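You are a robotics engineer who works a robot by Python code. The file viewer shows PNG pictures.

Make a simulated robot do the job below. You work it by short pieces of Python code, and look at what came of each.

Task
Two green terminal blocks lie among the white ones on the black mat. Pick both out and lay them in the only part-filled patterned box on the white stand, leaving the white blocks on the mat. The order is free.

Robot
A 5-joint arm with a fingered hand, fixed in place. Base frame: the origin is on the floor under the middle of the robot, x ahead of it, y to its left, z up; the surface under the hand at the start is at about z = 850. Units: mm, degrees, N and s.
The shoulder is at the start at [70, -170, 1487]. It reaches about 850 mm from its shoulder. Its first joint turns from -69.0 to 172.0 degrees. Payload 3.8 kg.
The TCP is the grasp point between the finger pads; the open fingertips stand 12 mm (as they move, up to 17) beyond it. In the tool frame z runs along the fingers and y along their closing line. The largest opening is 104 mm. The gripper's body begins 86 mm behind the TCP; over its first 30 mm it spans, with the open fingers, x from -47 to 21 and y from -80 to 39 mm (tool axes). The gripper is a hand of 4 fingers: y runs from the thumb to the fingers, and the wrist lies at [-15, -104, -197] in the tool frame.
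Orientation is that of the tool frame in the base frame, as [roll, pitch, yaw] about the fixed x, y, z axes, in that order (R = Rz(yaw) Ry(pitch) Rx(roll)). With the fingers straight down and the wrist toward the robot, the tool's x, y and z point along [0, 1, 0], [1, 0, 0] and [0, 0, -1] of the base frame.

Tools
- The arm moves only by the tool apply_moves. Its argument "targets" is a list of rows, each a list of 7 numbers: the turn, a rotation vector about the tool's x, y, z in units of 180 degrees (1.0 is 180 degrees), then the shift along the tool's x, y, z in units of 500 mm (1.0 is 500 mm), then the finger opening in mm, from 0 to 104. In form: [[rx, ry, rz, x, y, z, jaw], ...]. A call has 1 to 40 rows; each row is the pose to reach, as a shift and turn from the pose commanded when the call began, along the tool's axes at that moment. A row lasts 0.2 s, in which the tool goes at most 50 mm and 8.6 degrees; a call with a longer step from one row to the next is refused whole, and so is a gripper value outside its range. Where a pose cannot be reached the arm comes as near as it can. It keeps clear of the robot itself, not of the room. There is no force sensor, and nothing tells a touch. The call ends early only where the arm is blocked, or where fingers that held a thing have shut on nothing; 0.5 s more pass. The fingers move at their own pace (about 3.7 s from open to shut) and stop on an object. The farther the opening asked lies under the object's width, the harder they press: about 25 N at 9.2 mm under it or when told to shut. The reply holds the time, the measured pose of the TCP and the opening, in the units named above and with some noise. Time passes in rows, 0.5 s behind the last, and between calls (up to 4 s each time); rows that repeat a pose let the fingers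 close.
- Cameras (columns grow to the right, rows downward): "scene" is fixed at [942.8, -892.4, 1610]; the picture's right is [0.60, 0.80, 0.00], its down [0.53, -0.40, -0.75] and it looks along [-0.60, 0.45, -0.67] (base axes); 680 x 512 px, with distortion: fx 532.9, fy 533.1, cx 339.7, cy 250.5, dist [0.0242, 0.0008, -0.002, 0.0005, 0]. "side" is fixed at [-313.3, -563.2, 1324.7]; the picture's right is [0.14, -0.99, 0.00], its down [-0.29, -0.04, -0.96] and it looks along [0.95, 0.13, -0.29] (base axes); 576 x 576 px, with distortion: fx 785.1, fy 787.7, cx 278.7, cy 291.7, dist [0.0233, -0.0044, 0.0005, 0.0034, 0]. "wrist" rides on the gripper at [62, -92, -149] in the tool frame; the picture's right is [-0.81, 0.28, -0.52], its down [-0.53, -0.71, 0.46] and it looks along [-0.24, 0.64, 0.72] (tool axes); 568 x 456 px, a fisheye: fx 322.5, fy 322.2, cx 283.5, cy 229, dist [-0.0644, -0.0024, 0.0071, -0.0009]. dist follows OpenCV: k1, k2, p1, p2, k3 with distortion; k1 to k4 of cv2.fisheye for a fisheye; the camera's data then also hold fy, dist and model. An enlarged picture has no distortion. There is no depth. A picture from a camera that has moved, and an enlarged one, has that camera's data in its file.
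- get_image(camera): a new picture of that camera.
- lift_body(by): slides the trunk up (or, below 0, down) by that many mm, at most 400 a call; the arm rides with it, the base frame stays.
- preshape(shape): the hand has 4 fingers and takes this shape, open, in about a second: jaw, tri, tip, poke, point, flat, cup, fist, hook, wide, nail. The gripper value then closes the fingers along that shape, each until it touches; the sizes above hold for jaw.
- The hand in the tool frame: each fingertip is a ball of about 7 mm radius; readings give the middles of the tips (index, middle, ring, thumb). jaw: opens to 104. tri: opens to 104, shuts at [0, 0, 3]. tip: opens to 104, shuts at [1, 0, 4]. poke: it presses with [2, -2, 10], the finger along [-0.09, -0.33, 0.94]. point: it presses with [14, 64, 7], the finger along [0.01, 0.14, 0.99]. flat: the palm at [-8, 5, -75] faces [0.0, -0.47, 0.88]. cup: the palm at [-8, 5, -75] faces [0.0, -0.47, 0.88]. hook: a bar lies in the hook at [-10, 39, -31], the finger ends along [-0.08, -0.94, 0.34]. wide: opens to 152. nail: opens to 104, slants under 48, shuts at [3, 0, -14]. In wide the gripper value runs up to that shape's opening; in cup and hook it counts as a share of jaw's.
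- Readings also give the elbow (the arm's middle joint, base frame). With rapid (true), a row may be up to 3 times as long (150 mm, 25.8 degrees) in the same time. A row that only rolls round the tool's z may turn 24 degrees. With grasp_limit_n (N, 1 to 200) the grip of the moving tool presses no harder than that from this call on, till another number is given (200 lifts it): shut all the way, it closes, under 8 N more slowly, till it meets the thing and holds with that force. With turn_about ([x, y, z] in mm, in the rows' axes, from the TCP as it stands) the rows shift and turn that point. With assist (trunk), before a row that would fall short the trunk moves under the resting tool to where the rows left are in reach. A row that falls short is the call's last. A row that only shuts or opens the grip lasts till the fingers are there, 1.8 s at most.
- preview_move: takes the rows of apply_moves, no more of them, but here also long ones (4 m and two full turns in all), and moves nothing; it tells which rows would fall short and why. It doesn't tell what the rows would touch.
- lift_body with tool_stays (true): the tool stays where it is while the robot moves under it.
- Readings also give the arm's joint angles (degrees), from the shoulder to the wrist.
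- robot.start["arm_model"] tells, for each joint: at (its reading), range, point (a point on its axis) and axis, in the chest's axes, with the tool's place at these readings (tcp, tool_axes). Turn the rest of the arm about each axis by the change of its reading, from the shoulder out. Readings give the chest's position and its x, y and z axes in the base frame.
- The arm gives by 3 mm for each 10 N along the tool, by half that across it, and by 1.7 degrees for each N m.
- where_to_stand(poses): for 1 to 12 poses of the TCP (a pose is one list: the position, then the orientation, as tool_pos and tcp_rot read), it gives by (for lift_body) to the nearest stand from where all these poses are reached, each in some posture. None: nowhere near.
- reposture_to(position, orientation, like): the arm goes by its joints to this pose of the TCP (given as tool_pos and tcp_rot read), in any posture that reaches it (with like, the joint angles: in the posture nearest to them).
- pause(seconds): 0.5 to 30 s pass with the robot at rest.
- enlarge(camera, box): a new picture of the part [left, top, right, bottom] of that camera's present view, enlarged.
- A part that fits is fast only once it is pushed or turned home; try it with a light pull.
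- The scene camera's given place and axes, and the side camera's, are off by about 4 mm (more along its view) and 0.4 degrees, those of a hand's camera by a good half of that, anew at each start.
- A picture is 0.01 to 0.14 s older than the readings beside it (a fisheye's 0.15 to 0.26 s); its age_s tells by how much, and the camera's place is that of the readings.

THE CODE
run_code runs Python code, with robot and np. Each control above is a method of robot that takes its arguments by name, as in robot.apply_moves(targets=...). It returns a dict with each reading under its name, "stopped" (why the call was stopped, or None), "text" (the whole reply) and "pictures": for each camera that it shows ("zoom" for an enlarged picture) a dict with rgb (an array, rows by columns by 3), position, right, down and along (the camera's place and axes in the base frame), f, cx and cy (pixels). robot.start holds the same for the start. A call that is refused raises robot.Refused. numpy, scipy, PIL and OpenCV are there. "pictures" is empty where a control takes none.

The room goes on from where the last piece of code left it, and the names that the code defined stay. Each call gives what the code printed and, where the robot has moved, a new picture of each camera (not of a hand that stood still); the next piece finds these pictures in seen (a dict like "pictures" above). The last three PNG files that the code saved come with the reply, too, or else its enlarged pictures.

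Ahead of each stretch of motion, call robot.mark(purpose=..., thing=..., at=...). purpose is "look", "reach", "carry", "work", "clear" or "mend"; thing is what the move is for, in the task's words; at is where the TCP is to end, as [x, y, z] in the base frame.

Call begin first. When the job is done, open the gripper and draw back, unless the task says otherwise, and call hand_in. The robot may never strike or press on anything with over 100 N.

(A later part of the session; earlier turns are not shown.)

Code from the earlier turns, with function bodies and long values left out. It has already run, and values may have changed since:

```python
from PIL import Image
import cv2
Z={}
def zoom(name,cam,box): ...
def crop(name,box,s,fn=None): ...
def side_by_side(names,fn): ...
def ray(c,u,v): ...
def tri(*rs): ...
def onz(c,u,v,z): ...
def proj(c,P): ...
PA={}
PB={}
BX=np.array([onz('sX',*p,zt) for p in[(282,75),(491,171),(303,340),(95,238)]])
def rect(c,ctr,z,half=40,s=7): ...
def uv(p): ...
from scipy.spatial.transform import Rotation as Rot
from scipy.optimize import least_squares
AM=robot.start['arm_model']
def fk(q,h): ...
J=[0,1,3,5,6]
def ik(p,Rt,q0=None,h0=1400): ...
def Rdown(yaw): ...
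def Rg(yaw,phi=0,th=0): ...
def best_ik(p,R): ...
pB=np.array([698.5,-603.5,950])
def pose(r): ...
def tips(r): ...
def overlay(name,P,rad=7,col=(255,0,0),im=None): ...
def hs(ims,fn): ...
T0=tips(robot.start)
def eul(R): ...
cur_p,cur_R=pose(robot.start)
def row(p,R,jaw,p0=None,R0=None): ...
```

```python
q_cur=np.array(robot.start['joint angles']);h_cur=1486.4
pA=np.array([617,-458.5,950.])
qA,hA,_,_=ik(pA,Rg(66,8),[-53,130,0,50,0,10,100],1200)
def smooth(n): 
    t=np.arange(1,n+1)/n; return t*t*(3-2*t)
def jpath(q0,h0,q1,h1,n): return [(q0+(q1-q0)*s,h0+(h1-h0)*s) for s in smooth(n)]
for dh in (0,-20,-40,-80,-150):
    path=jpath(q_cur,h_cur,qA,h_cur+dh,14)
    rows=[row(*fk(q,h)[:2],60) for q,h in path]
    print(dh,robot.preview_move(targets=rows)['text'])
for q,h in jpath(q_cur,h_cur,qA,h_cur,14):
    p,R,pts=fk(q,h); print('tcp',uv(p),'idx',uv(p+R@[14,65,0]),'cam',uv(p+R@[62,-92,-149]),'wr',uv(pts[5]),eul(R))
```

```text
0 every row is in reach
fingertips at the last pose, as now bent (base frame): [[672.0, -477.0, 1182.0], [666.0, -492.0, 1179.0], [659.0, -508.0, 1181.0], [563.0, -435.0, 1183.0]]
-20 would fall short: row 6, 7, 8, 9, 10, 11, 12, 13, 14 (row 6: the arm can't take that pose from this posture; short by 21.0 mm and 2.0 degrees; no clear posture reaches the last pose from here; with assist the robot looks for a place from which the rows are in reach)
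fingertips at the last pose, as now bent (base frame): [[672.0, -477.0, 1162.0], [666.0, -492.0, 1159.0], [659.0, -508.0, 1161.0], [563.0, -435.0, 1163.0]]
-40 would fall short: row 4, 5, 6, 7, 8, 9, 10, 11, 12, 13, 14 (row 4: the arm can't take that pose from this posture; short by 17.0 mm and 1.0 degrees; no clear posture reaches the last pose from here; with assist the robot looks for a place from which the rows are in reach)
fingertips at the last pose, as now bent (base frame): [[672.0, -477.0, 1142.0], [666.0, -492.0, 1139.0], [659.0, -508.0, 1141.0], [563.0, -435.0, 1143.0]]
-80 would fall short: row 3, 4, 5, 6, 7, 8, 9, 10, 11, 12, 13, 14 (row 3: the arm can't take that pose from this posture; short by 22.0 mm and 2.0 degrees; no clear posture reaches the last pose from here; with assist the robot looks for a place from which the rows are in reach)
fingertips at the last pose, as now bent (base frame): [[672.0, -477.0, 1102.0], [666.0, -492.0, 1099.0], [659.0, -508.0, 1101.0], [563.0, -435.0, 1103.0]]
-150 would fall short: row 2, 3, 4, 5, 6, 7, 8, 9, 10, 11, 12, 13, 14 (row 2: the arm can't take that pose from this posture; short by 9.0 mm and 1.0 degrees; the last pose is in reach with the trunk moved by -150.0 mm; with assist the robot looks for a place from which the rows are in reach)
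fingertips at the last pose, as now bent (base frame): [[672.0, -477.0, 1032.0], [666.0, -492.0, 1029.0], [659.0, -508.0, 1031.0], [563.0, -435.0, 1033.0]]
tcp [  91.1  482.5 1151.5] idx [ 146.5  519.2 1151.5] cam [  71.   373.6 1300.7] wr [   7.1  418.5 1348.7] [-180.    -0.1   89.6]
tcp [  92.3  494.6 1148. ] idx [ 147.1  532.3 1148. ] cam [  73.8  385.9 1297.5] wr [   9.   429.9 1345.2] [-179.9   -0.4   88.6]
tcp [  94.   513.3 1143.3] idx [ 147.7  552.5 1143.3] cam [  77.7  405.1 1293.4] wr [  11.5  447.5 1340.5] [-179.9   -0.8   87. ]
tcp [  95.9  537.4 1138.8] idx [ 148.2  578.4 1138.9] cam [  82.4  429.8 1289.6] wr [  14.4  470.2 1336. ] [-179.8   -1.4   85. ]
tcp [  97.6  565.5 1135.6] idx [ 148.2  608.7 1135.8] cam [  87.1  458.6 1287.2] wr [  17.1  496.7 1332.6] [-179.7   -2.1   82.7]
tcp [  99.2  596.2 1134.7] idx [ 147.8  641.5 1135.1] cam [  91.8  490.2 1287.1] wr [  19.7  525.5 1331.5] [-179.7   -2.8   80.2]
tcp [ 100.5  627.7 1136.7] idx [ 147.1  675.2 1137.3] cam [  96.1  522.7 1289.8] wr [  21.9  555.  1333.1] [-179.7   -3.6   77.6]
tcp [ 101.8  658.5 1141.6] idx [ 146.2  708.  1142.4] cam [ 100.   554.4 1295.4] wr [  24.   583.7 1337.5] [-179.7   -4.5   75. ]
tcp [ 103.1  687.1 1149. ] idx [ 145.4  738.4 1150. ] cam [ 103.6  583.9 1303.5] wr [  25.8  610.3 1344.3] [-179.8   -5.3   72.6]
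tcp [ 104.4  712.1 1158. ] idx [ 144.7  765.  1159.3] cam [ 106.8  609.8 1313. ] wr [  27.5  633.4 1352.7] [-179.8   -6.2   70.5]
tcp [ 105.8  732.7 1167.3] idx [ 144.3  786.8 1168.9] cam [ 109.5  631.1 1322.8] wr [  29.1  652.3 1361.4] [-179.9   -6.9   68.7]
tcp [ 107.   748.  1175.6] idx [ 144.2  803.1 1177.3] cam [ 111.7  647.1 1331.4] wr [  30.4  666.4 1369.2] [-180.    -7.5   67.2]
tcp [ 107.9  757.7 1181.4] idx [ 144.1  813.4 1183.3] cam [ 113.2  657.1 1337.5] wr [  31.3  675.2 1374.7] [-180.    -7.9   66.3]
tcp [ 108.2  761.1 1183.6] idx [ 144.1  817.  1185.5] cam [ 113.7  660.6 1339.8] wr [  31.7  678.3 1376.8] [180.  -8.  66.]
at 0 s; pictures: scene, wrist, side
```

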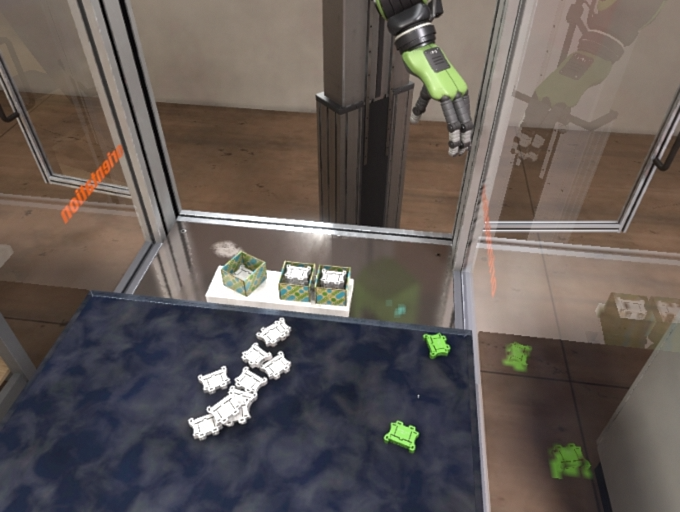

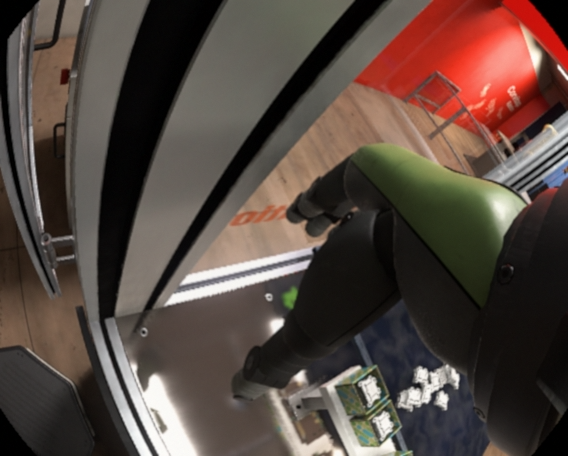

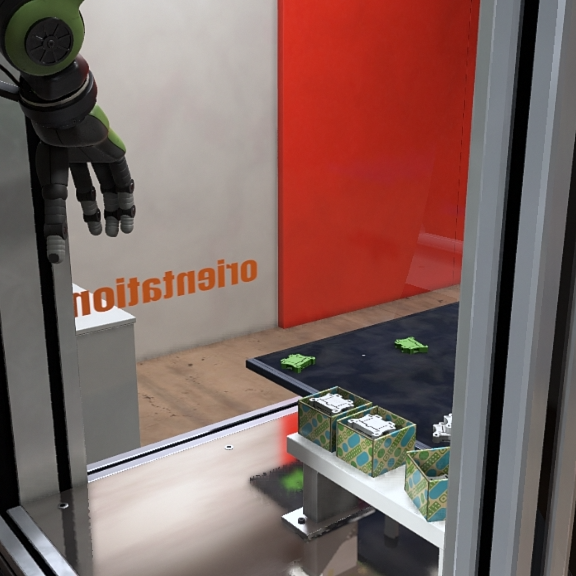

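```python
t1,_=tri(ray('sH2',130,240),ray('dH2',108,449));t2,_=tri(ray('sH2',393,457),ray('dH2',481,298))
off=((T0[3]-t1)+(T0[2]-t2))/2;print('offset',T0[3]-t1,T0[2]-t2)
def frame(P):
    a=(P['f2']-P['f1'])+(P['c2']-P['c1']);a[2]=0;a/=np.linalg.norm(a);b=np.array([-a[1],a[0],0]);return (P['f1']+P['f2'])/2,a,b
oA,aA,bA=frame(PA);oB,aB,bB=frame(PB)
gA=oA+12.5*bA;gB=oB+12.5*bB;print(gA,gB,np.degrees(np.arctan2(aA[1],aA[0])),np.degrees(np.arctan2(aB[1],aB[0])))
last=robot.start
def upd(r):
    global last,q_cur,h_cur
    last=r;q_cur=np.array(r['joint angles']);h_cur=r['chest position'][2];print(r['text'])
def go(poses,**kw):
    global cur_p,cur_R
    rows=[row(p,R,j) for p,R,j in poses]
    pv=robot.preview_move(targets=rows)['text']
    if not pv.startswith('every row'): print('NOT MOVED',pv); raise RuntimeError('preview')
    r=robot.apply_moves(targets=rows,**kw);upd(r)
    if r['stopped']: cur_p,cur_R=pose(r); raise RuntimeError(r['stopped'])
    cur_p,cur_R=np.array(poses[-1][0],float),poses[-1][1]
def lift(by):
    global cur_p
    r=robot.lift_body(by=float(by));upd(r);cur_p=cur_p+[0,0,by]
    if r['stopped']: raise RuntimeError(r['stopped'])
tA=gA+0.7*off*[1,1,0]+[0,0,4]
qA,hA,e1,e2=ik(tA,Rg(65.5,9),[-53,130,0,50,0,10,100],1200);print(qA,hA,e1,e2)
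robot.mark(purpose='reach',thing='near green terminal block',at=[float(x) for x in tA])
upd(robot.preshape(shape='tip'))
path=jpath(np.array(AM['at']),1486.0,qA,1486.0,12)
go([(*fk(q,h)[:2],48) for q,h in path])
lift(hA+32-h_cur)
print(cur_p,eul(cur_R),tips(last))
```

```text
offset [ 8.9  0.2 -0.9] [ 8.3 -0.1 -0.9]
[ 617.2 -459.1  950.3] [ 698.4 -603.7  950.1] -26.674305510272948 29.716195501699413
[-62.1 139.9   0.   73.9   0.    4.  165.4] 1246.3839653432187 6.349987443161208e-07 2.106454403009217e-07
time: 0.9
tool_pos: [404.0, -271.8, 1152.1]
tcp_rot: [180.0, 0.0, 90.0]
width: 103.5
shape: tip
fingertips: [[1.4, 57.7, 3.2], [-8.8, -3.9, -41.1], [-25.1, -6.9, -49.4], [-0.6, -59.4, 1.7]]
joint angles: [-53.0, 130.6, 0.0, 136.3, 0.0, -46.3, 130.6]
elbow: [261.9, -426.7, 1593.1]
trunk travel left (down, up): [-939.0, 1.0]
chest position: [-0.8, 0.1, 1486.4]
chest axes: [[1.0, 0.0, 0.0], [0.0, 1.0, 0.0002], [0.0, -0.0002, 1.0]]
time: 3.8
tool_pos: [622.9, -460.4, 1194.6]
tcp_rot: [-179.7, -8.9, 65.6]
width: 48.0
shape: tip
fingertips: [[0.0, 31.2, 4.2], [-8.7, -4.8, -46.4], [-24.8, -7.1, -54.8], [0.3, -32.9, 3.1]]
joint angles: [-62.2, 139.9, 0.0, 73.5, 0.0, 4.7, 165.2]
elbow: [313.3, -386.2, 1582.6]
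joints allow a turn about the tool's z of: [0.0, 0.0]
trunk travel left (down, up): [-939.0, 1.0]
chest position: [-0.7, 0.2, 1486.4]
chest axes: [[1.0, 0.0, -0.0001], [0.0, 1.0, 0.0002], [0.0001, -0.0002, 1.0]]
time: 6.5
tool_pos: [623.1, -461.8, 985.9]
tcp_rot: [-179.7, -9.0, 65.3]
width: 48.0
shape: tip
fingertips: [[0.0, 31.2, 4.2], [-8.7, -4.8, -46.4], [-24.8, -7.1, -54.8], [0.3, -32.9, 3.1]]
joint angles: [-62.3, 139.8, 0.0, 73.3, 0.0, 4.6, 165.4]
elbow: [311.9, -387.9, 1374.4]
trunk travel left (down, up): [-731.0, 209.0]
chest position: [0.1, -0.2, 1278.7]
chest axes: [[1.0, 0.0, -0.0002], [0.0, 1.0, 0.0006], [0.0002, -0.0006, 1.0]]
[ 623.2 -459.1  985.9] [180.   -9.   65.5] [[ 651.7 -474.2  981.6]
 [ 612.3 -474.3 1030.4]
 [ 603.1 -489.  1036.2]
 [ 593.5 -447.4  983.1]]
at 6 s; pictures: scene, wrist, side
```

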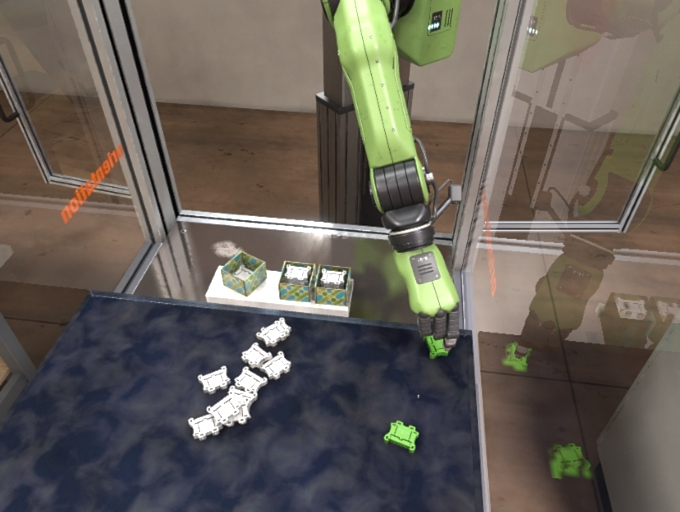

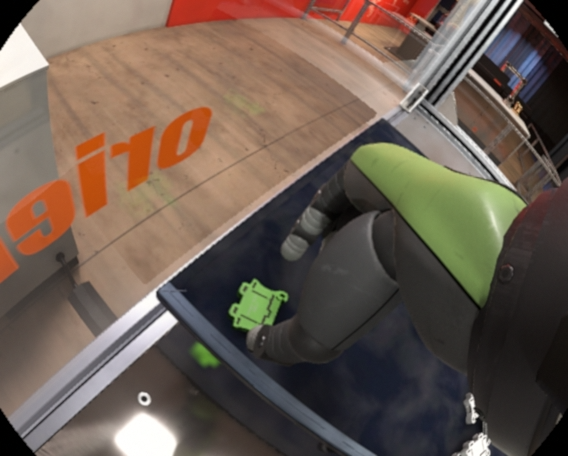

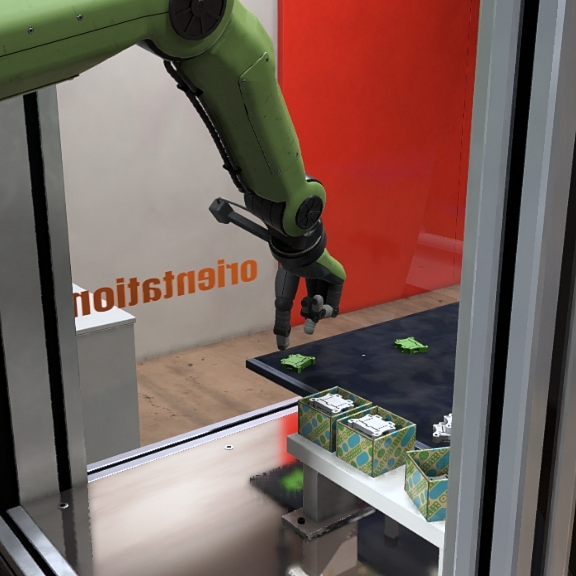

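```python
zoom('s1','scene',[405,305,481,362]); zoom('d1','side',[260,300,340,380]); zoom('w1','wrist',[205,220,335,370])
T=tips(last)[[0,3]]
for n in('s1','d1','w1'): print(n,proj(n,T))
hs([overlay('s1',T),overlay('d1',T)],'H.png')
im=overlay('w1',T); im=overlay('w1',np.array(list(PA.values())),0.5,(0,0,255),im)
hs([im,Z['w1']['rgb']],'W.png');print(proj('w1',np.array(list(PA.values()))))
hs([Z['s1']['rgb'],Z['d1']['rgb']],'H2.png')
print({a:b for a,b in Z['w1'].items() if a!='rgb'})
```

```text
s1 [[394.9 405.6]
 [262.6 107.7]]
d1 [[368.5 203.1]
 [180.9 300. ]]
w1 [[366.2 109.8]
 [256.4 432.3]]
[[274.1 464.3]
 [336.9 294.5]
 [163.8 354.8]
 [202.5 272.2]
 [174.2 396.6]
 [235.1 257.9]]
{'position': array([ 555.4, -388.9, 1142.9]), 'right': array([-0.1, -0.9,  0.4]), 'down': array([-0.8, -0.1, -0.5]), 'along': array([ 0.5, -0.4, -0.8]), 'f': 1099.8, 'cx': 336.6, 'cy': 31.2, 'age_s': 0.184}
at 6 s; pictures: H.png, W.png, H2.png
```

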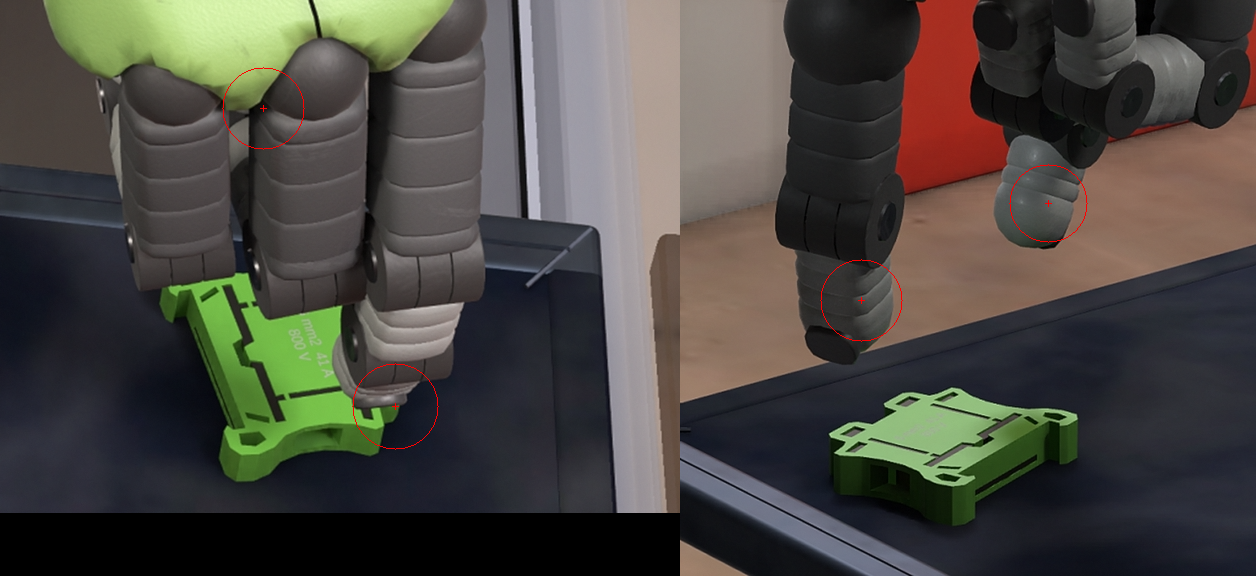

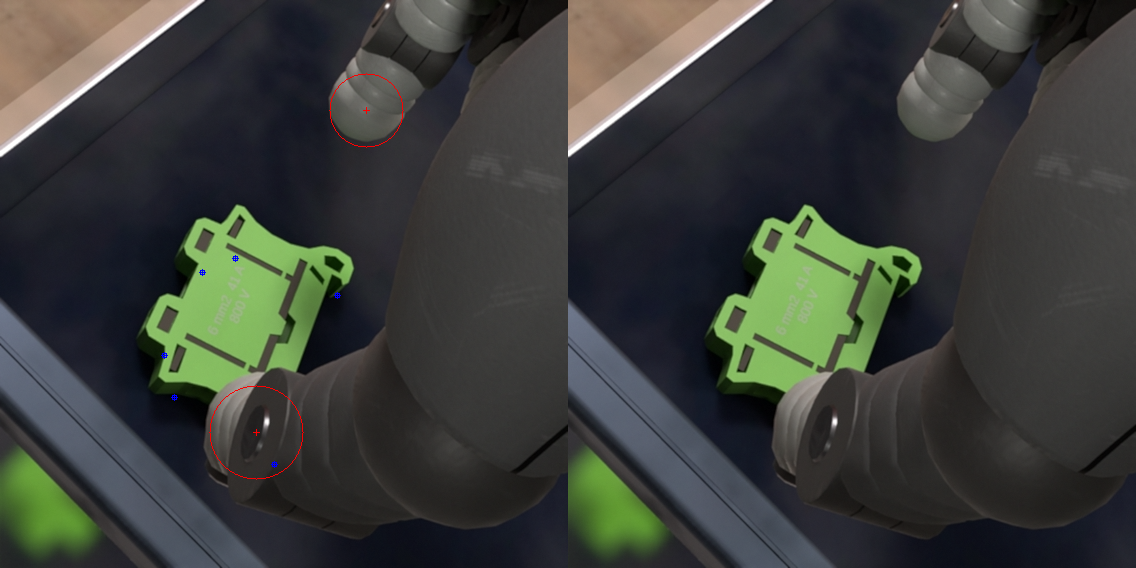

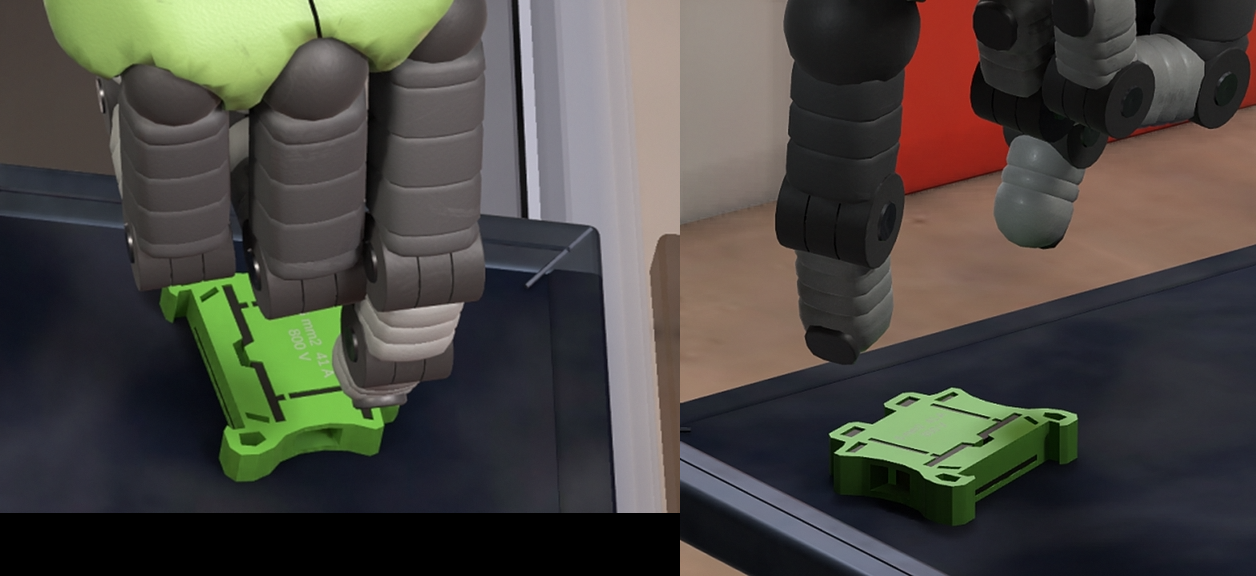

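```python
ti,e=tri(ray('s1',374,365),ray('d1',353,209));print('index tri',ti,e,'off',T[0]-ti)
def fit_shift(cam,P,obs,x0=(0,0,0)):
    r=least_squares(lambda x:(proj(cam,np.array(P)+x)-np.array(obs)).ravel(),x0);return r.x,r.fun
obs={'f2':(336,263),'t1':(166,319),'t2':(204,240),'c1':(177,359),'c2':(236,226)}
P=[PA[k] for k in obs];O=list(obs.values())
print('wrist pnp',fit_shift('w1',P,O))
for dz in(-3,0,3): print(dz,np.mean([onz('w1',*o,950+dz)-p for o,p in zip(O,P)],0), np.mean([onz('w1',o[0]+1,o[1]+5,950+dz)-p for o,p in zip(O,P)],0))
im=rect('w1',gA[:2]+[7,-2],951,30,9)
hs([im,rect('sA',gA[:2],950,30,9)],'R.png')
# block outline in its own frame
def rect2(c,o,a,b,z,half=30,s=9):
    c=Z[c];n=int(2*half*s); g=(np.arange(n)-n/2+.5)/s
    X,Y=np.meshgrid(g,-g);P=o+X.reshape(-1,1)*a+Y.reshape(-1,1)*b;P[:,2]=z
    m=proj(c,P).reshape(n,n,2).astype(np.float32);im=cv2.remap(c['rgb'],m[...,0],m[...,1],cv2.INTER_CUBIC)
    for k in range(-half//5*5,half+1,5):
        u=int(k*s+n/2);col=(255,0,0) if k==0 else (255,255,255)
        ov=im.copy();cv2.line(ov,(u,0),(u,n),col,1);cv2.line(ov,(0,u),(n,u),col,1);im=cv2.addWeighted(im,.7,ov,.3,0)
    return im
hs([rect2('sA',gA,aA,bA,950),rect2('sB',gB,aB,bB,950)],'R2.png')
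```

```text
index tri [ 644.5 -472.   983. ] [np.float64(0.07999757683887687), np.float64(0.07999757683901124)] off [ 7.2 -2.2 -1.4]
wrist pnp (array([ 6.8, -0.8, -0.4]), array([-0. , -0.1,  0.3, -0.2,  0.1, -0.3, -0.4,  0.2,  0.1,  0.4]))
-3 [ 7.9 -1.7 -3.2] [ 6.8 -1.9 -3.2]
0 [ 6.7 -0.7 -0.2] [ 5.7 -0.8 -0.2]
3 [5.5 0.3 2.8] [4.6 0.2 2.8]
at 6 s; pictures: R.png, R2.png
```

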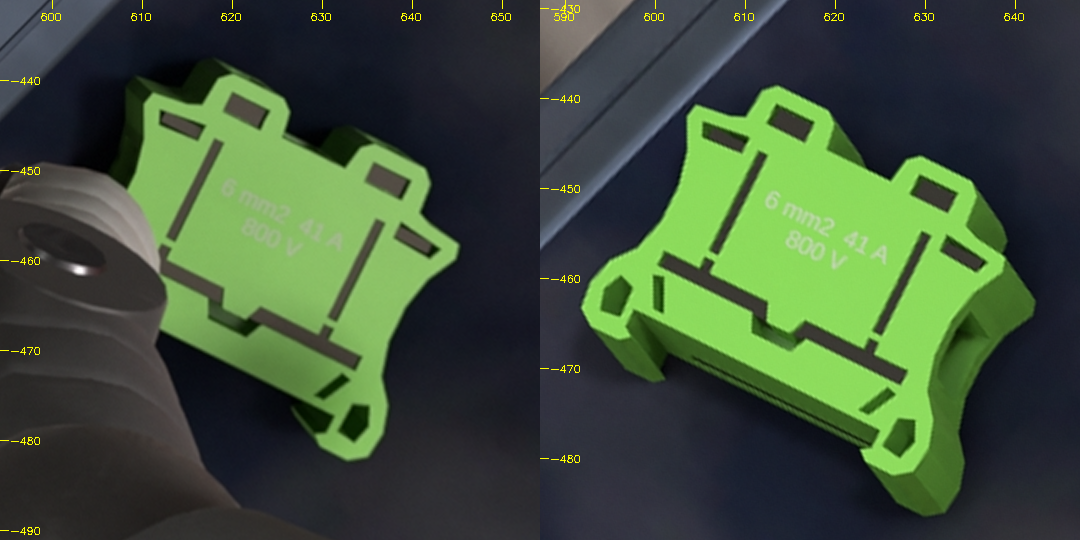

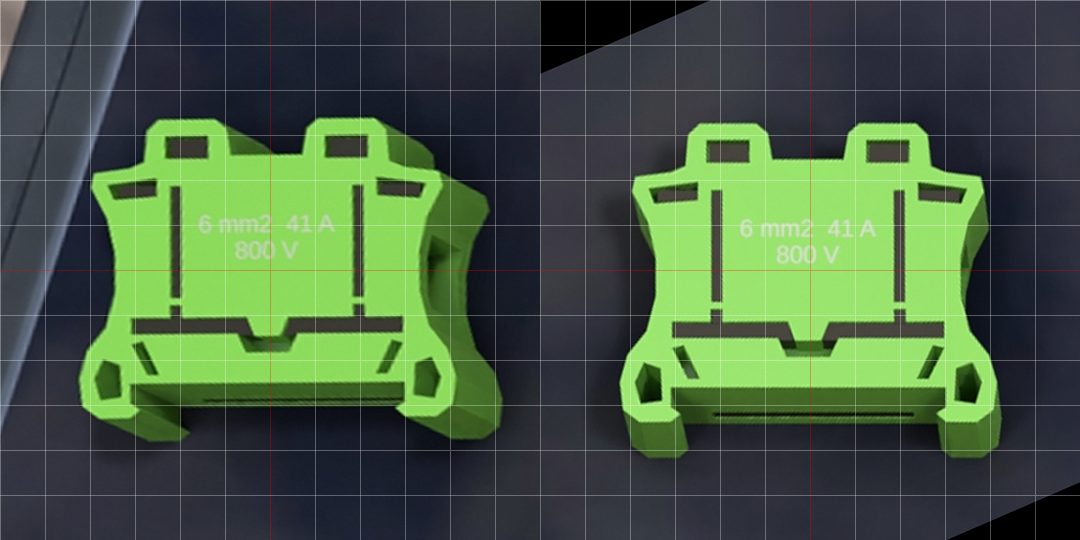

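```python
robot.mark(purpose='reach',thing='near green terminal block',at=[623.2,-461.8,953.2])
lift(-32.7)
zoom('s1','scene',[405,315,481,372]); zoom('d1','side',[265,325,335,395]); zoom('w1','wrist',[215,220,335,370])
T=tips(last)[[0,3]];print(T)
hs([Z['d1']['rgb'],Z['w1']['rgb']],'H.png')
```

```text
time: 7.6
tool_pos: [623.5, -460.8, 954.2]
tcp_rot: [-179.7, -9.0, 65.3]
width: 48.0
shape: tip
fingertips: [[0.0, 31.2, 4.2], [-8.7, -4.8, -46.4], [-24.8, -7.1, -54.8], [0.3, -32.9, 3.1]]
joint angles: [-62.3, 139.9, 0.0, 73.5, 0.0, 4.4, 165.5]
elbow: [315.1, -390.7, 1341.4]
trunk travel left (down, up): [-698.0, 242.0]
chest position: [0.3, -0.2, 1246.4]
chest axes: [[1.0, 0.0, 0.0001], [0.0, 1.0, 0.0], [-0.0001, 0.0, 1.0]]
[[ 652.1 -473.2  949.9]
 [ 593.9 -446.4  951.4]]
at 8 s; pictures: scene, wrist, side, H.png
```

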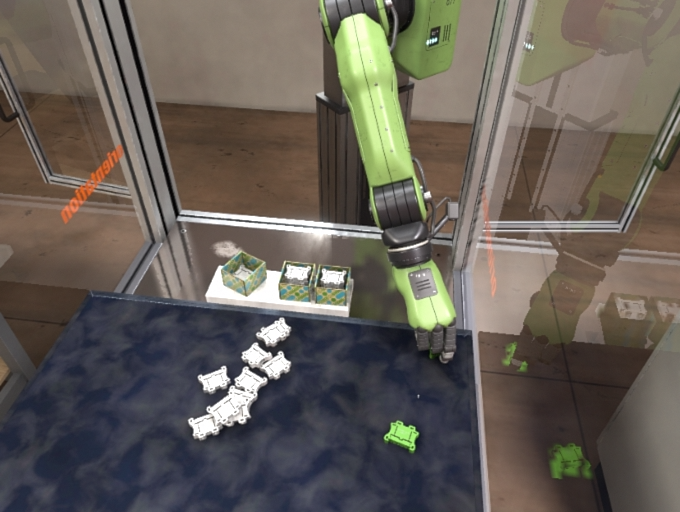

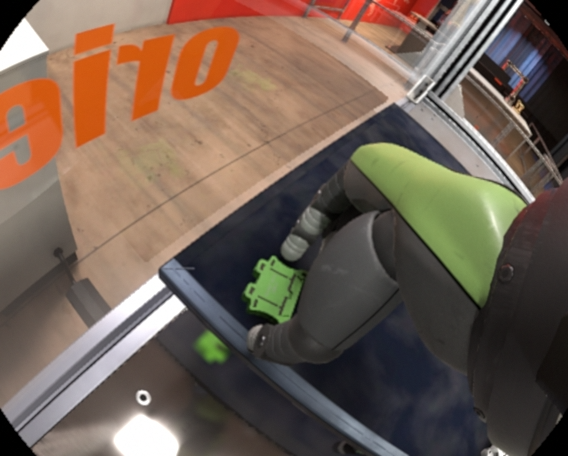

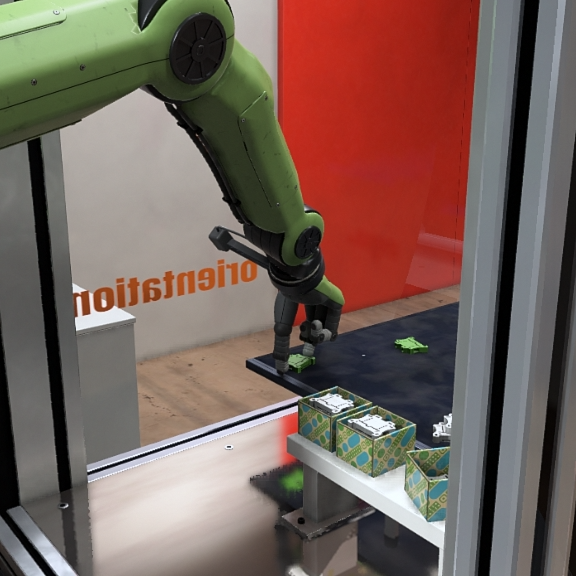

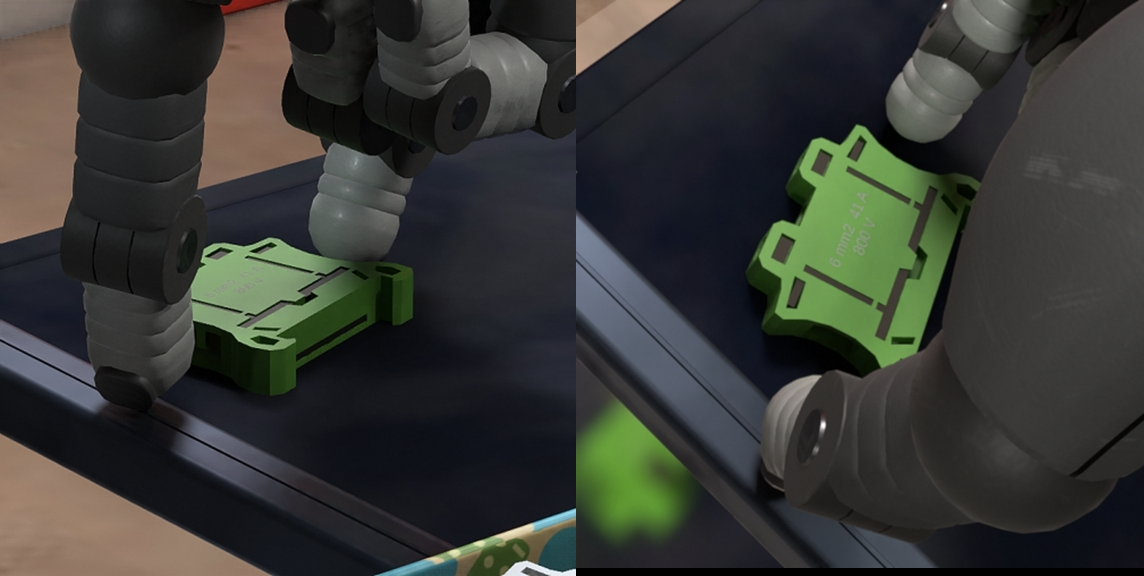

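```python
go([(cur_p,cur_R,20)],grasp_limit_n=8)
zoom('d1','side',[265,325,335,395]); zoom('w1','wrist',[215,220,335,370])
T=tips(last)[[0,3]];print(T)
hs([Z['d1']['rgb'],Z['w1']['rgb']],'H.png')
```

```text
time: 8.7
tool_pos: [623.5, -460.8, 954.0]
tcp_rot: [-179.7, -9.0, 65.3]
width: 32.0
shape: tip
fingertips: [[0.2, 21.1, 4.8], [-9.1, -4.1, -52.3], [-24.8, -6.9, -60.0], [0.0, -23.0, 3.6]]
joint angles: [-62.3, 139.9, 0.0, 73.4, 0.0, 4.4, 165.5]
elbow: [315.1, -390.7, 1341.4]
joints allow a turn about the tool's z of: [0.0, 0.0]
trunk travel left (down, up): [-698.0, 242.0]
chest position: [0.3, -0.3, 1246.4]
chest axes: [[1.0, 0.0, 0.0001], [0.0, 1.0, 0.0002], [-0.0001, -0.0002, 1.0]]
[[ 643.  -468.7  949.2]
 [ 602.8 -450.7  950.6]]
at 9 s; pictures: scene, wrist, side, H.png
```

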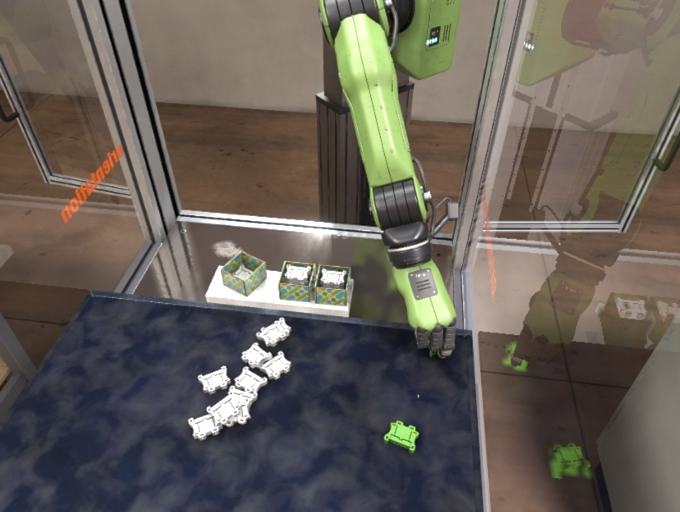

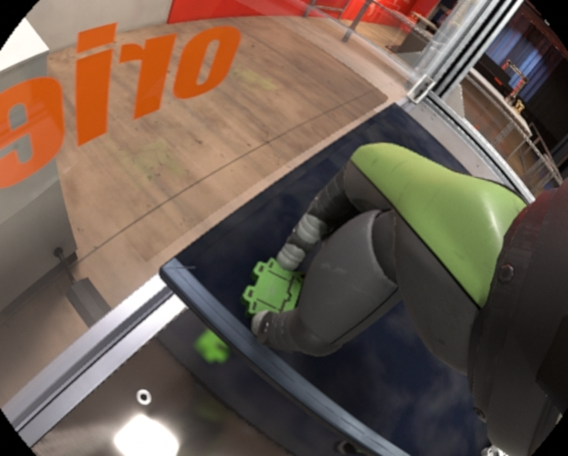

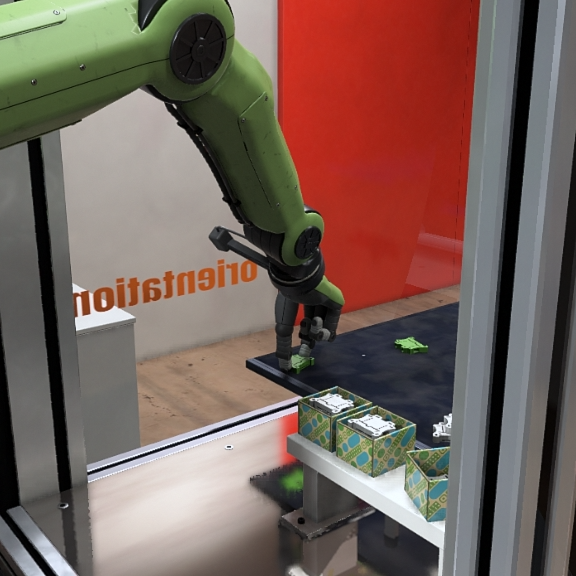

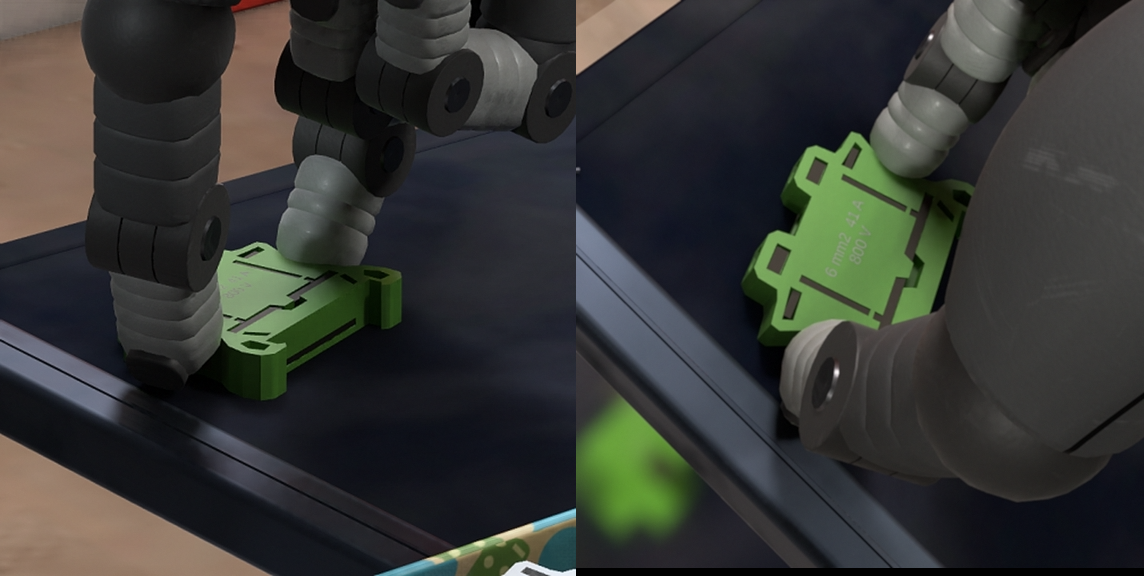

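```python
def ik5(p,Rt,q0,h):
    lo=np.array(AM['range'])[J,0]+.5;hi=np.array(AM['range'])[J,1]-.5
    def f(x):
        q=np.zeros(7);q[J]=x;pp,RR,_=fk(q,h)
        return np.r_[20*(pp-p),np.degrees(Rot.from_matrix(RR@Rt.T).as_rotvec())]
    r=least_squares(f,np.clip(np.array(q0)[J],lo+1e-3,hi-1e-3),bounds=(lo,hi));q=np.zeros(7);q[J]=r.x;return q
def cpath(p0,R0,p1,R1,h,n,q0,bump=(0,0,0)):
    out=[];q=q0;rv=Rot.from_matrix(R0.T@R1).as_rotvec()
    for s in smooth(n):
        p=p0+(p1-p0)*s+np.array(bump)*4*s*(1-s);R=R0@Rot.from_rotvec(rv*s).as_matrix()
        q=ik5(p,R,q,h);out.append((q,h))
    return out
def show(path):
    pp=None
    for q,h in path:
        p,R,pts=fk(q,h)
        st='' if pp is None else '%.0f mm %.1f deg'%(np.linalg.norm(p-pp),np.degrees(Rot.from_matrix(R@RR.T).magnitude()))
        print(q[J],'tcp',uv(p),'cam',uv(p+R@[62,-92,-149]),'wr',uv(pts[5]),'el',uv(pts[3]),eul(R),st);pp,RR=p,R
off=np.array([7,-1.5,-1.2])
cX=BX.mean(0)+off
RX=Rg(112,9); tX=np.r_[cX[:2],cX[2]+1+8]-RX@[0,-1,4.2]
qX,hX,e1,e2=ik(tX,RX,[-55,90,0,50,0,50,80],1350);print(tX,qX,hX,e1,e2)
by=hX+22-h_cur
show(cpath(cur_p+[0,0,by],cur_R,tX+[0,0,22],RX,hX+22,14,q_cur,(0,0,10)))
robot.mark(purpose='carry',thing='near green terminal block',at=[float(x) for x in tX])
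lift(by)
p,R=pose(last);u,v=proj('D',p)[0]
zoom('d1','side',[int(u-35),int(v-30),int(u+35),int(v+40)]); zoom('w1','wrist',[215,220,335,370])
hs([Z['d1']['rgb'],Z['w1']['rgb']],'H.png')
```

```text
[ 322.7 -629.5  995.4] [-55.1  95.5   0.   50.1   0.   60.   82.8] 1344.7811502859574 9.955833704731218e-08 1.4473462009904361e-08
[-61.8 139.1  74.4   3.9 164.1] tcp [ 107.3  764.5 1073.3] cam [ 111.   664.9 1230.1] wr [  28.5  682.8 1266. ] el [ -59.9  495.8 1462.1] [-179.9   -8.7   66. ] 
[-60.5 136.8  75.8   4.  160.1] tcp [  93.7  760.7 1072.5] cam [  95.8  661.  1229.3] wr [  14.2  681.1 1265.9] el [ -74.5  495.6 1463.2] [-179.8   -8.3   67.6] 14 mm 1.7 deg
[-58.4 133.   77.5   4.8 153.8] tcp [  72.9  754.8 1071.1] cam [  71.8  655.2 1227.9] wr [  -8.6  679.1 1265.2] el [ -98.1  494.6 1463.1] [-179.6   -7.9   70.2] 22 mm 2.7 deg
[-55.7 127.6  78.9   6.7 145.3] tcp [  46.2  747.3 1068.8] cam [  39.1  648.1 1225.7] wr [ -39.5  677.2 1263.1] el [-130.1  491.4 1459.4] [-179.4   -7.8   73.8] 28 mm 3.7 deg
[-52.4 120.7  79.2  10.7 134.9] tcp [  15.2  738.5 1065.4] cam [  -2.4  640.7 1222.3] wr [ -78.7  676.2 1258.7] el [-168.9  484.6 1449.4] [-179.8   -8.5   78.7] 32 mm 4.9 deg
[-49.5 113.5  76.8  18.7 124.1] tcp [ -18.7  729.  1061. ] cam [ -51.4  635.6 1218.2] wr [-124.7  679.4 1251.6] el [-206.4  474.6 1432.3] [179.7 -10.4  84.8] 36 mm 6.3 deg
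[-48.8 108.4  71.6  29.5 115.5] tcp [ -54.1  719.  1055.5] cam [-100.4  634.2 1214.1] wr [-169.2  686.6 1244.5] el [-229.6  466.6 1415.3] [179.9 -12.5  91. ] 37 mm 6.6 deg
[-49.4 104.9  66.1  39.1 108.4] tcp [ -89.5  709.1 1049. ] cam [-145.2  631.6 1208.4] wr [-208.9  690.8 1237.3] el [-244.1  460.4 1401.3] [-180.   -13.5   96.4] 37 mm 5.6 deg
[-50.5 102.1  61.4  46.5 101.8] tcp [-123.4  699.5 1042. ] cam [-185.5  626.6 1201.2] wr [-244.3  690.7 1230. ] el [-255.1  454.7 1389.4] [179.9 -13.5 101.1] 36 mm 4.6 deg
[-51.7  99.8  57.4  52.   95.8] tcp [-154.5  690.8 1034.9] cam [-220.5  620.  1193.4] wr [-274.9  687.6 1223.3] el [-264.   449.4 1379.5] [179.7 -12.8 104.9] 33 mm 3.9 deg
[-53.   98.   54.2  55.8  90.6] tcp [-181.1  683.3 1028.2] cam [-249.4  613.1 1186. ] wr [-299.9  682.8 1217.7] el [-271.1  444.7 1371.7] [179.6 -11.6 107.9] 28 mm 3.2 deg
[-54.   96.6  51.9  58.2  86.5] tcp [-202.   677.4 1022.6] cam [-271.2  606.9 1179.9] wr [-318.6  677.9 1213.5] el [-276.3  440.9 1366. ] [179.8 -10.3 110.1] 22 mm 2.6 deg
[-54.8  95.8  50.5  59.6  83.8] tcp [-215.5  673.6 1018.8] cam [-285.   602.6 1175.8] wr [-330.3  674.3 1210.8] el [-279.5  438.4 1362.5] [179.9  -9.4 111.5] 15 mm 1.7 deg
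[-55.1  95.5  50.1  60.   82.8] tcp [-220.4  672.2 1017.4] cam [-289.9  601.  1174.3] wr [-334.4  672.9 1209.8] el [-280.7  437.5 1361.2] [-180.   -9.  112.] 5 mm 0.6 deg
time: 10.6
tool_pos: [623.4, -462.3, 1073.3]
tcp_rot: [-179.7, -9.0, 65.5]
width: 23.7
shape: tip
fingertips: [[1.7, 18.2, 3.4], [-9.4, -2.2, -58.1], [-24.6, -3.8, -66.8], [0.1, -20.1, 2.7]]
joint angles: [-62.3, 139.8, 0.0, 73.5, 0.0, 4.5, 165.4]
elbow: [314.4, -386.9, 1459.7]
trunk travel left (down, up): [-819.0, 121.0]
chest position: [0.1, 0.1, 1367.3]
chest axes: [[1.0, 0.0, -0.0001], [0.0, 1.0, 0.0006], [0.0001, -0.0006, 1.0]]
at 11 s; pictures: scene, wrist, side, H.png
```

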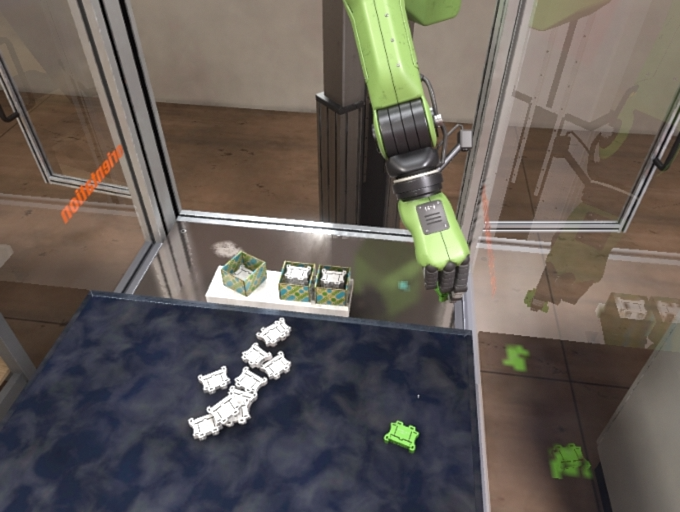

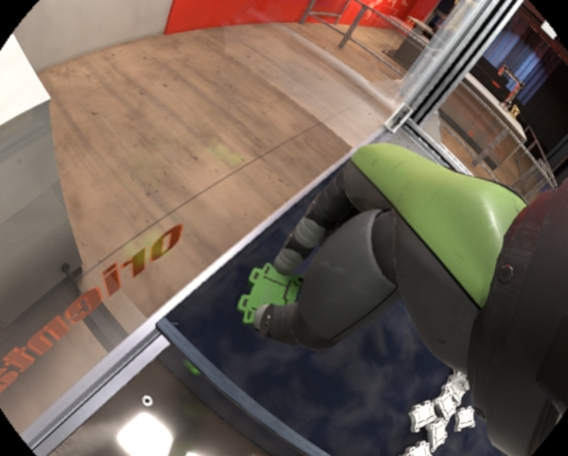

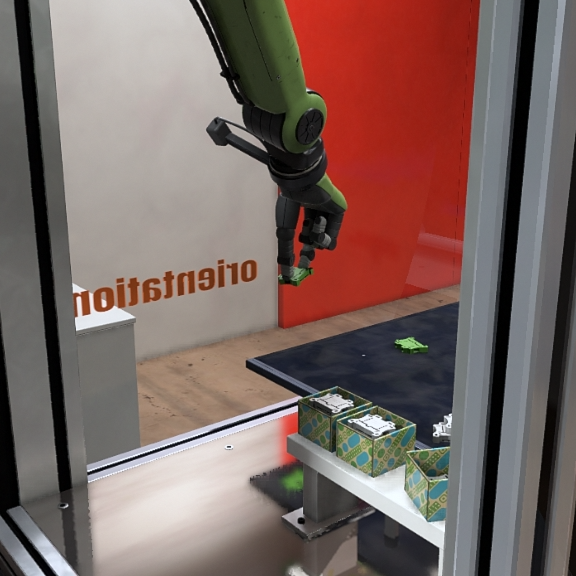

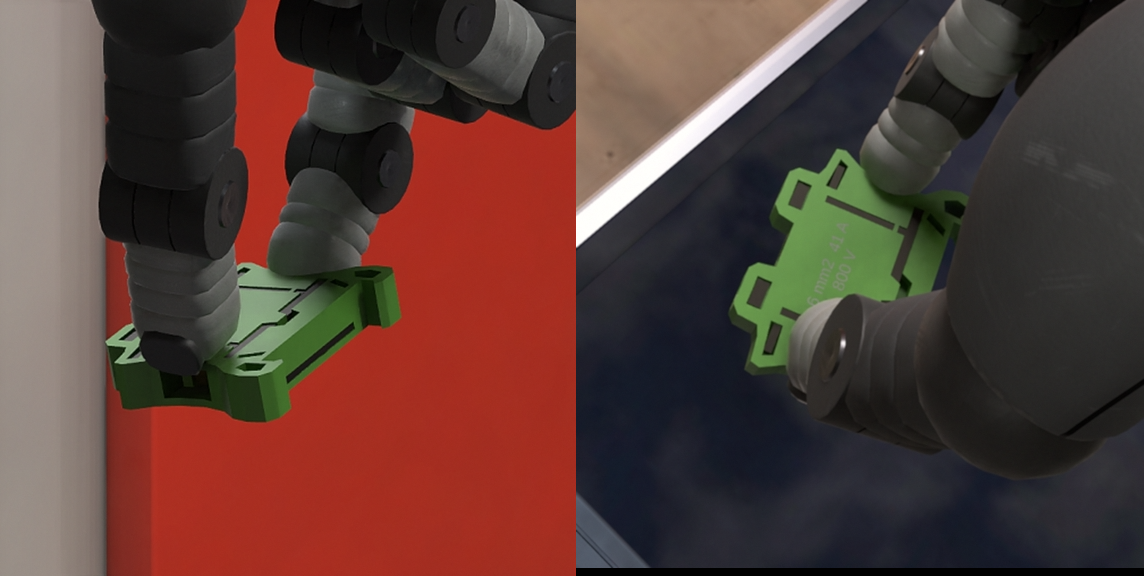

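```python
zoom('d2','side',[int(u-35),int(v-30),int(u+35),int(v+40)]); zoom('w2','wrist',[215,220,335,370])
hs([Z['d2']['rgb'],Z['w2']['rgb']],'H.png')
zoom('s2','scene',[500,265,570,320]);zoom('s3','scene',[415,255,485,310])
hs([Z['s2']['rgb'],Z['s3']['rgb']],'H2.png')
r=robot.get_image(camera='side');print(r['text'],{k:v for k,v in r.items() if k!='pictures'})
```

```text
taken {'stopped': None, 'text': 'taken', 'taken': ''}
at 11 s; pictures: H.png, H2.png
```

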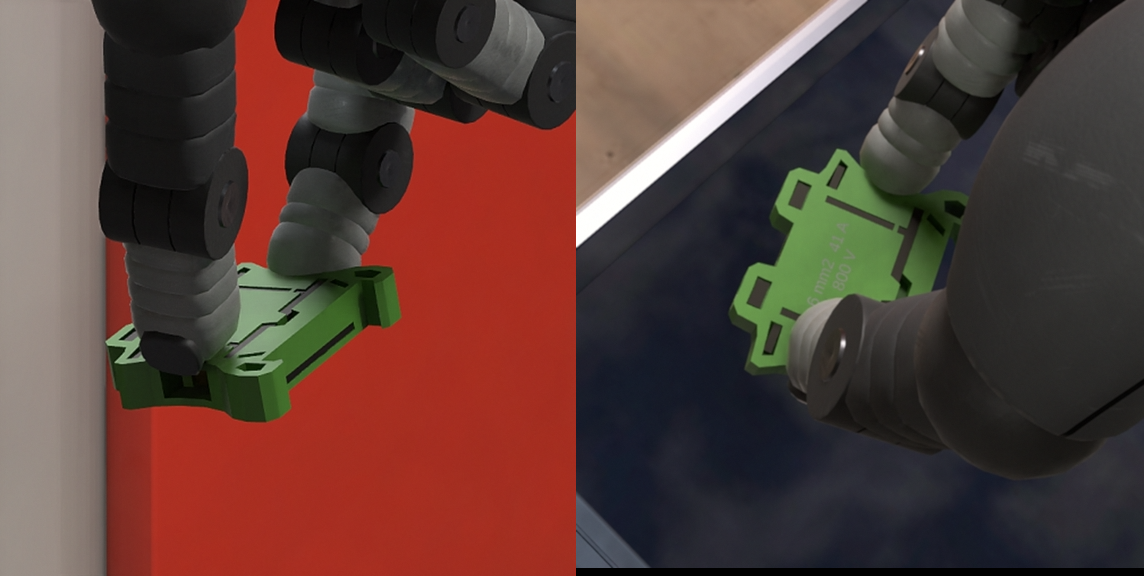

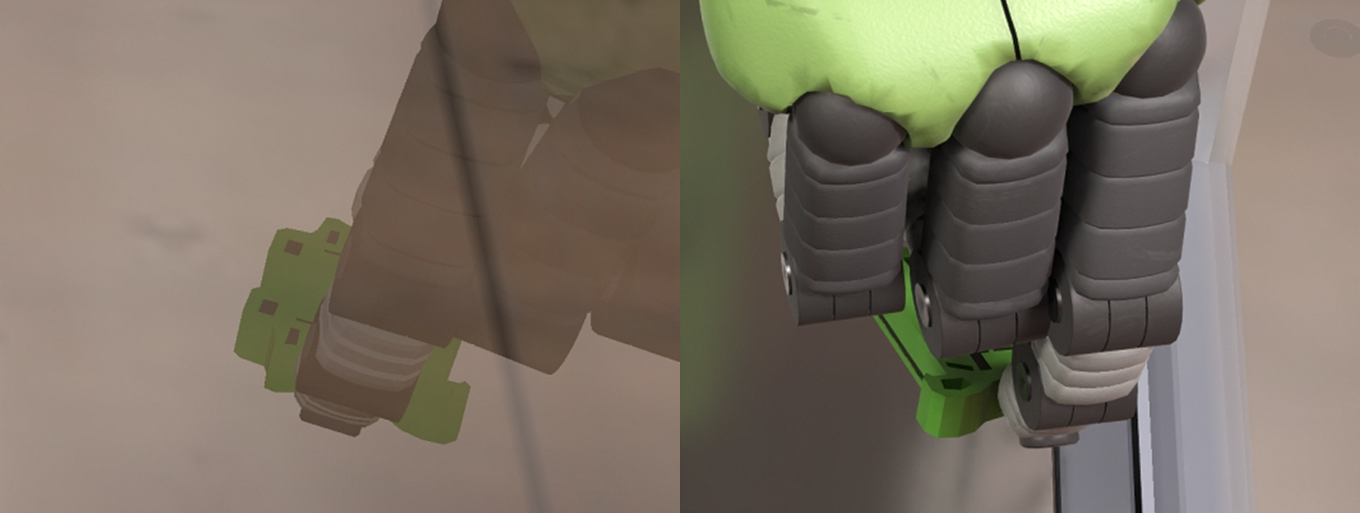

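```python
MOD={'f1':(-17.7,-12.3,0),'f2':(17.7,-12.3,0),'t1':(-8.9,13.5,0),'t2':(8.9,13.5,0),'c1':(-14.8,8.8,0),'c2':(14.8,8.8,0)}
def fit_block(obs,p0,R0):
    # obs: list of (cam,key,(u,v),offset)
    def f(x):
        R=Rot.from_rotvec(x[3:]).as_matrix()@R0;out=[]
        for c,k,o,of in obs:
            P=x[:3]+R@np.array(MOD[k] if isinstance(k,str) else k)-of;cc=Z[c]
            out+=list((proj(c,P)[0]-o)*((P-cc['position'])@cc['along'])/cc['f'])
        return np.array(out)
    r=least_squares(f,np.r_[p0,0,0,0]);return r.x[:3],Rot.from_rotvec(r.x[3:]).as_matrix()@R0,r.fun
z0=np.zeros(3)
obs=[('d2','f1',(252,367),off),('d2','f2',(370,272),off),('s3','f2',(952-680,384),off),
('w2','t1',(760-576,292),z0),('w2','t2',(800-576,195),z0),('w2','c1',(772-576,338),z0),('w2','c2',(838-576,176),z0),('w2','f2',(955-576,209),z0)]
RbA=np.array([aA,bA,[0,0,1]]).T
pb,Rb,res=fit_block(obs,[623,-462,1065],RbA);print(pb,eul(Rb),res)
T=tips(last)[[0,3]];print('tips in block frame',(T-pb)@Rb)
zoom('d3','side',[274,265,298,289])
Image.fromarray(np.clip((Z['d3']['rgb']/255.)**.5*255,0,255).astype(np.uint8)).save('H.png')
```

```text
[ 619.7 -457.8 1067.1] [  2.9 -12.1 -24.4] [ 0.2 -0.2  0.3 -1.1  0.3  0.8 -0.3  0.1  0.3 -0.2 -0.4  0.3  0.3 -0.1 -0.6  1.1]
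tips in block frame [[ 23.5  -0.5  -1.9]
 [-13.8  -1.7   6.8]]
at 11 s; pictures: H.png
```

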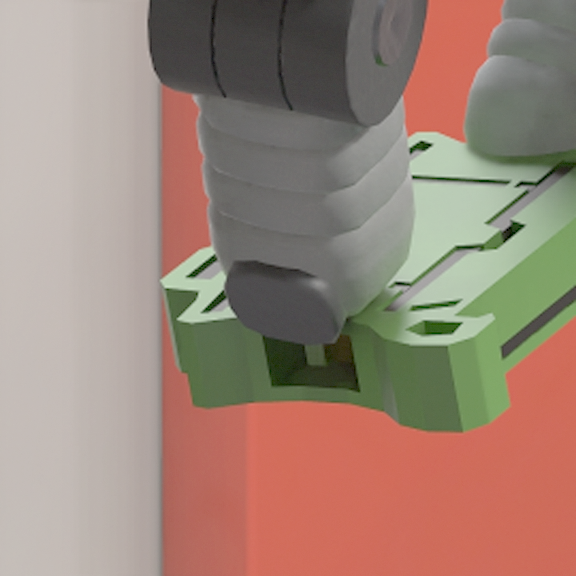

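```python
p,R=pose(last)
b_in=R.T@(pb+Rb@[0,0,-3.8]-p);Rb_in=R.T@Rb;print('block mid in tool',b_in)
eX=(BX[1]-BX[0]+BX[2]-BX[3]);angX=np.degrees(np.arctan2(eX[1],eX[0]));print('box angle',angX)
RX=Rg(90+angX,9);print('block at box',eul(RX@Rb_in))
tX=np.r_[(cX-RX@b_in)[:2],cX[2]+1+2+7+3.6]
qX,hX,e1,e2=ik(tX,RX,qX,1350);print(tX,qX,hX,e1,e2)
path=cpath(cur_p,cur_R,tX+[0,0,h_cur-hX],RX,h_cur,13,q_cur,(0,0,10))
robot.mark(purpose='carry',thing='near green terminal block',at=[float(x) for x in tX])
go([(*fk(q,h)[:2],20) for q,h in path])
zoom('s1','scene',[195,215,295,300]); zoom('d1','side',[390,400,480,490]); zoom('w1','wrist',[195,230,345,380])
hs([Z['s1']['rgb'],Z['d1']['rgb']],'H.png');Image.fromarray(Z['w1']['rgb']).resize((1136,1136),Image.BICUBIC).save('W.png')
```

```text
block mid in tool [ 1.2 -4.4 10.2]
box angle 20.88324829727793
block at box [  2.9 -12.4  21. ]
[ 326.7 -630.3  995.9] [-54.7  95.6   0.   50.3   0.   59.2  83.9] 1344.0655307700702 1.1356613032760248e-07 1.6437976031810935e-08
time: 13.8
tool_pos: [327.5, -632.2, 1020.9]
tcp_rot: [-179.9, -9.3, 110.9]
width: 23.7
shape: tip
fingertips: [[1.7, 18.2, 3.4], [-9.4, -2.2, -58.1], [-24.6, -3.8, -66.8], [0.1, -20.1, 2.7]]
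joint angles: [-54.8, 95.9, 0.0, 49.8, 0.0, 59.8, 84.2]
elbow: [119.3, -505.7, 1363.6]
joints allow a turn about the tool's z of: [0.0, 0.0]
trunk travel left (down, up): [-819.0, 121.0]
chest position: [-0.0, 0.4, 1367.3]
chest axes: [[1.0, 0.0, -0.0001], [0.0, 1.0, 0.0003], [0.0001, -0.0003, 1.0]]
at 14 s; pictures: scene, wrist, side, H.png, W.png
```

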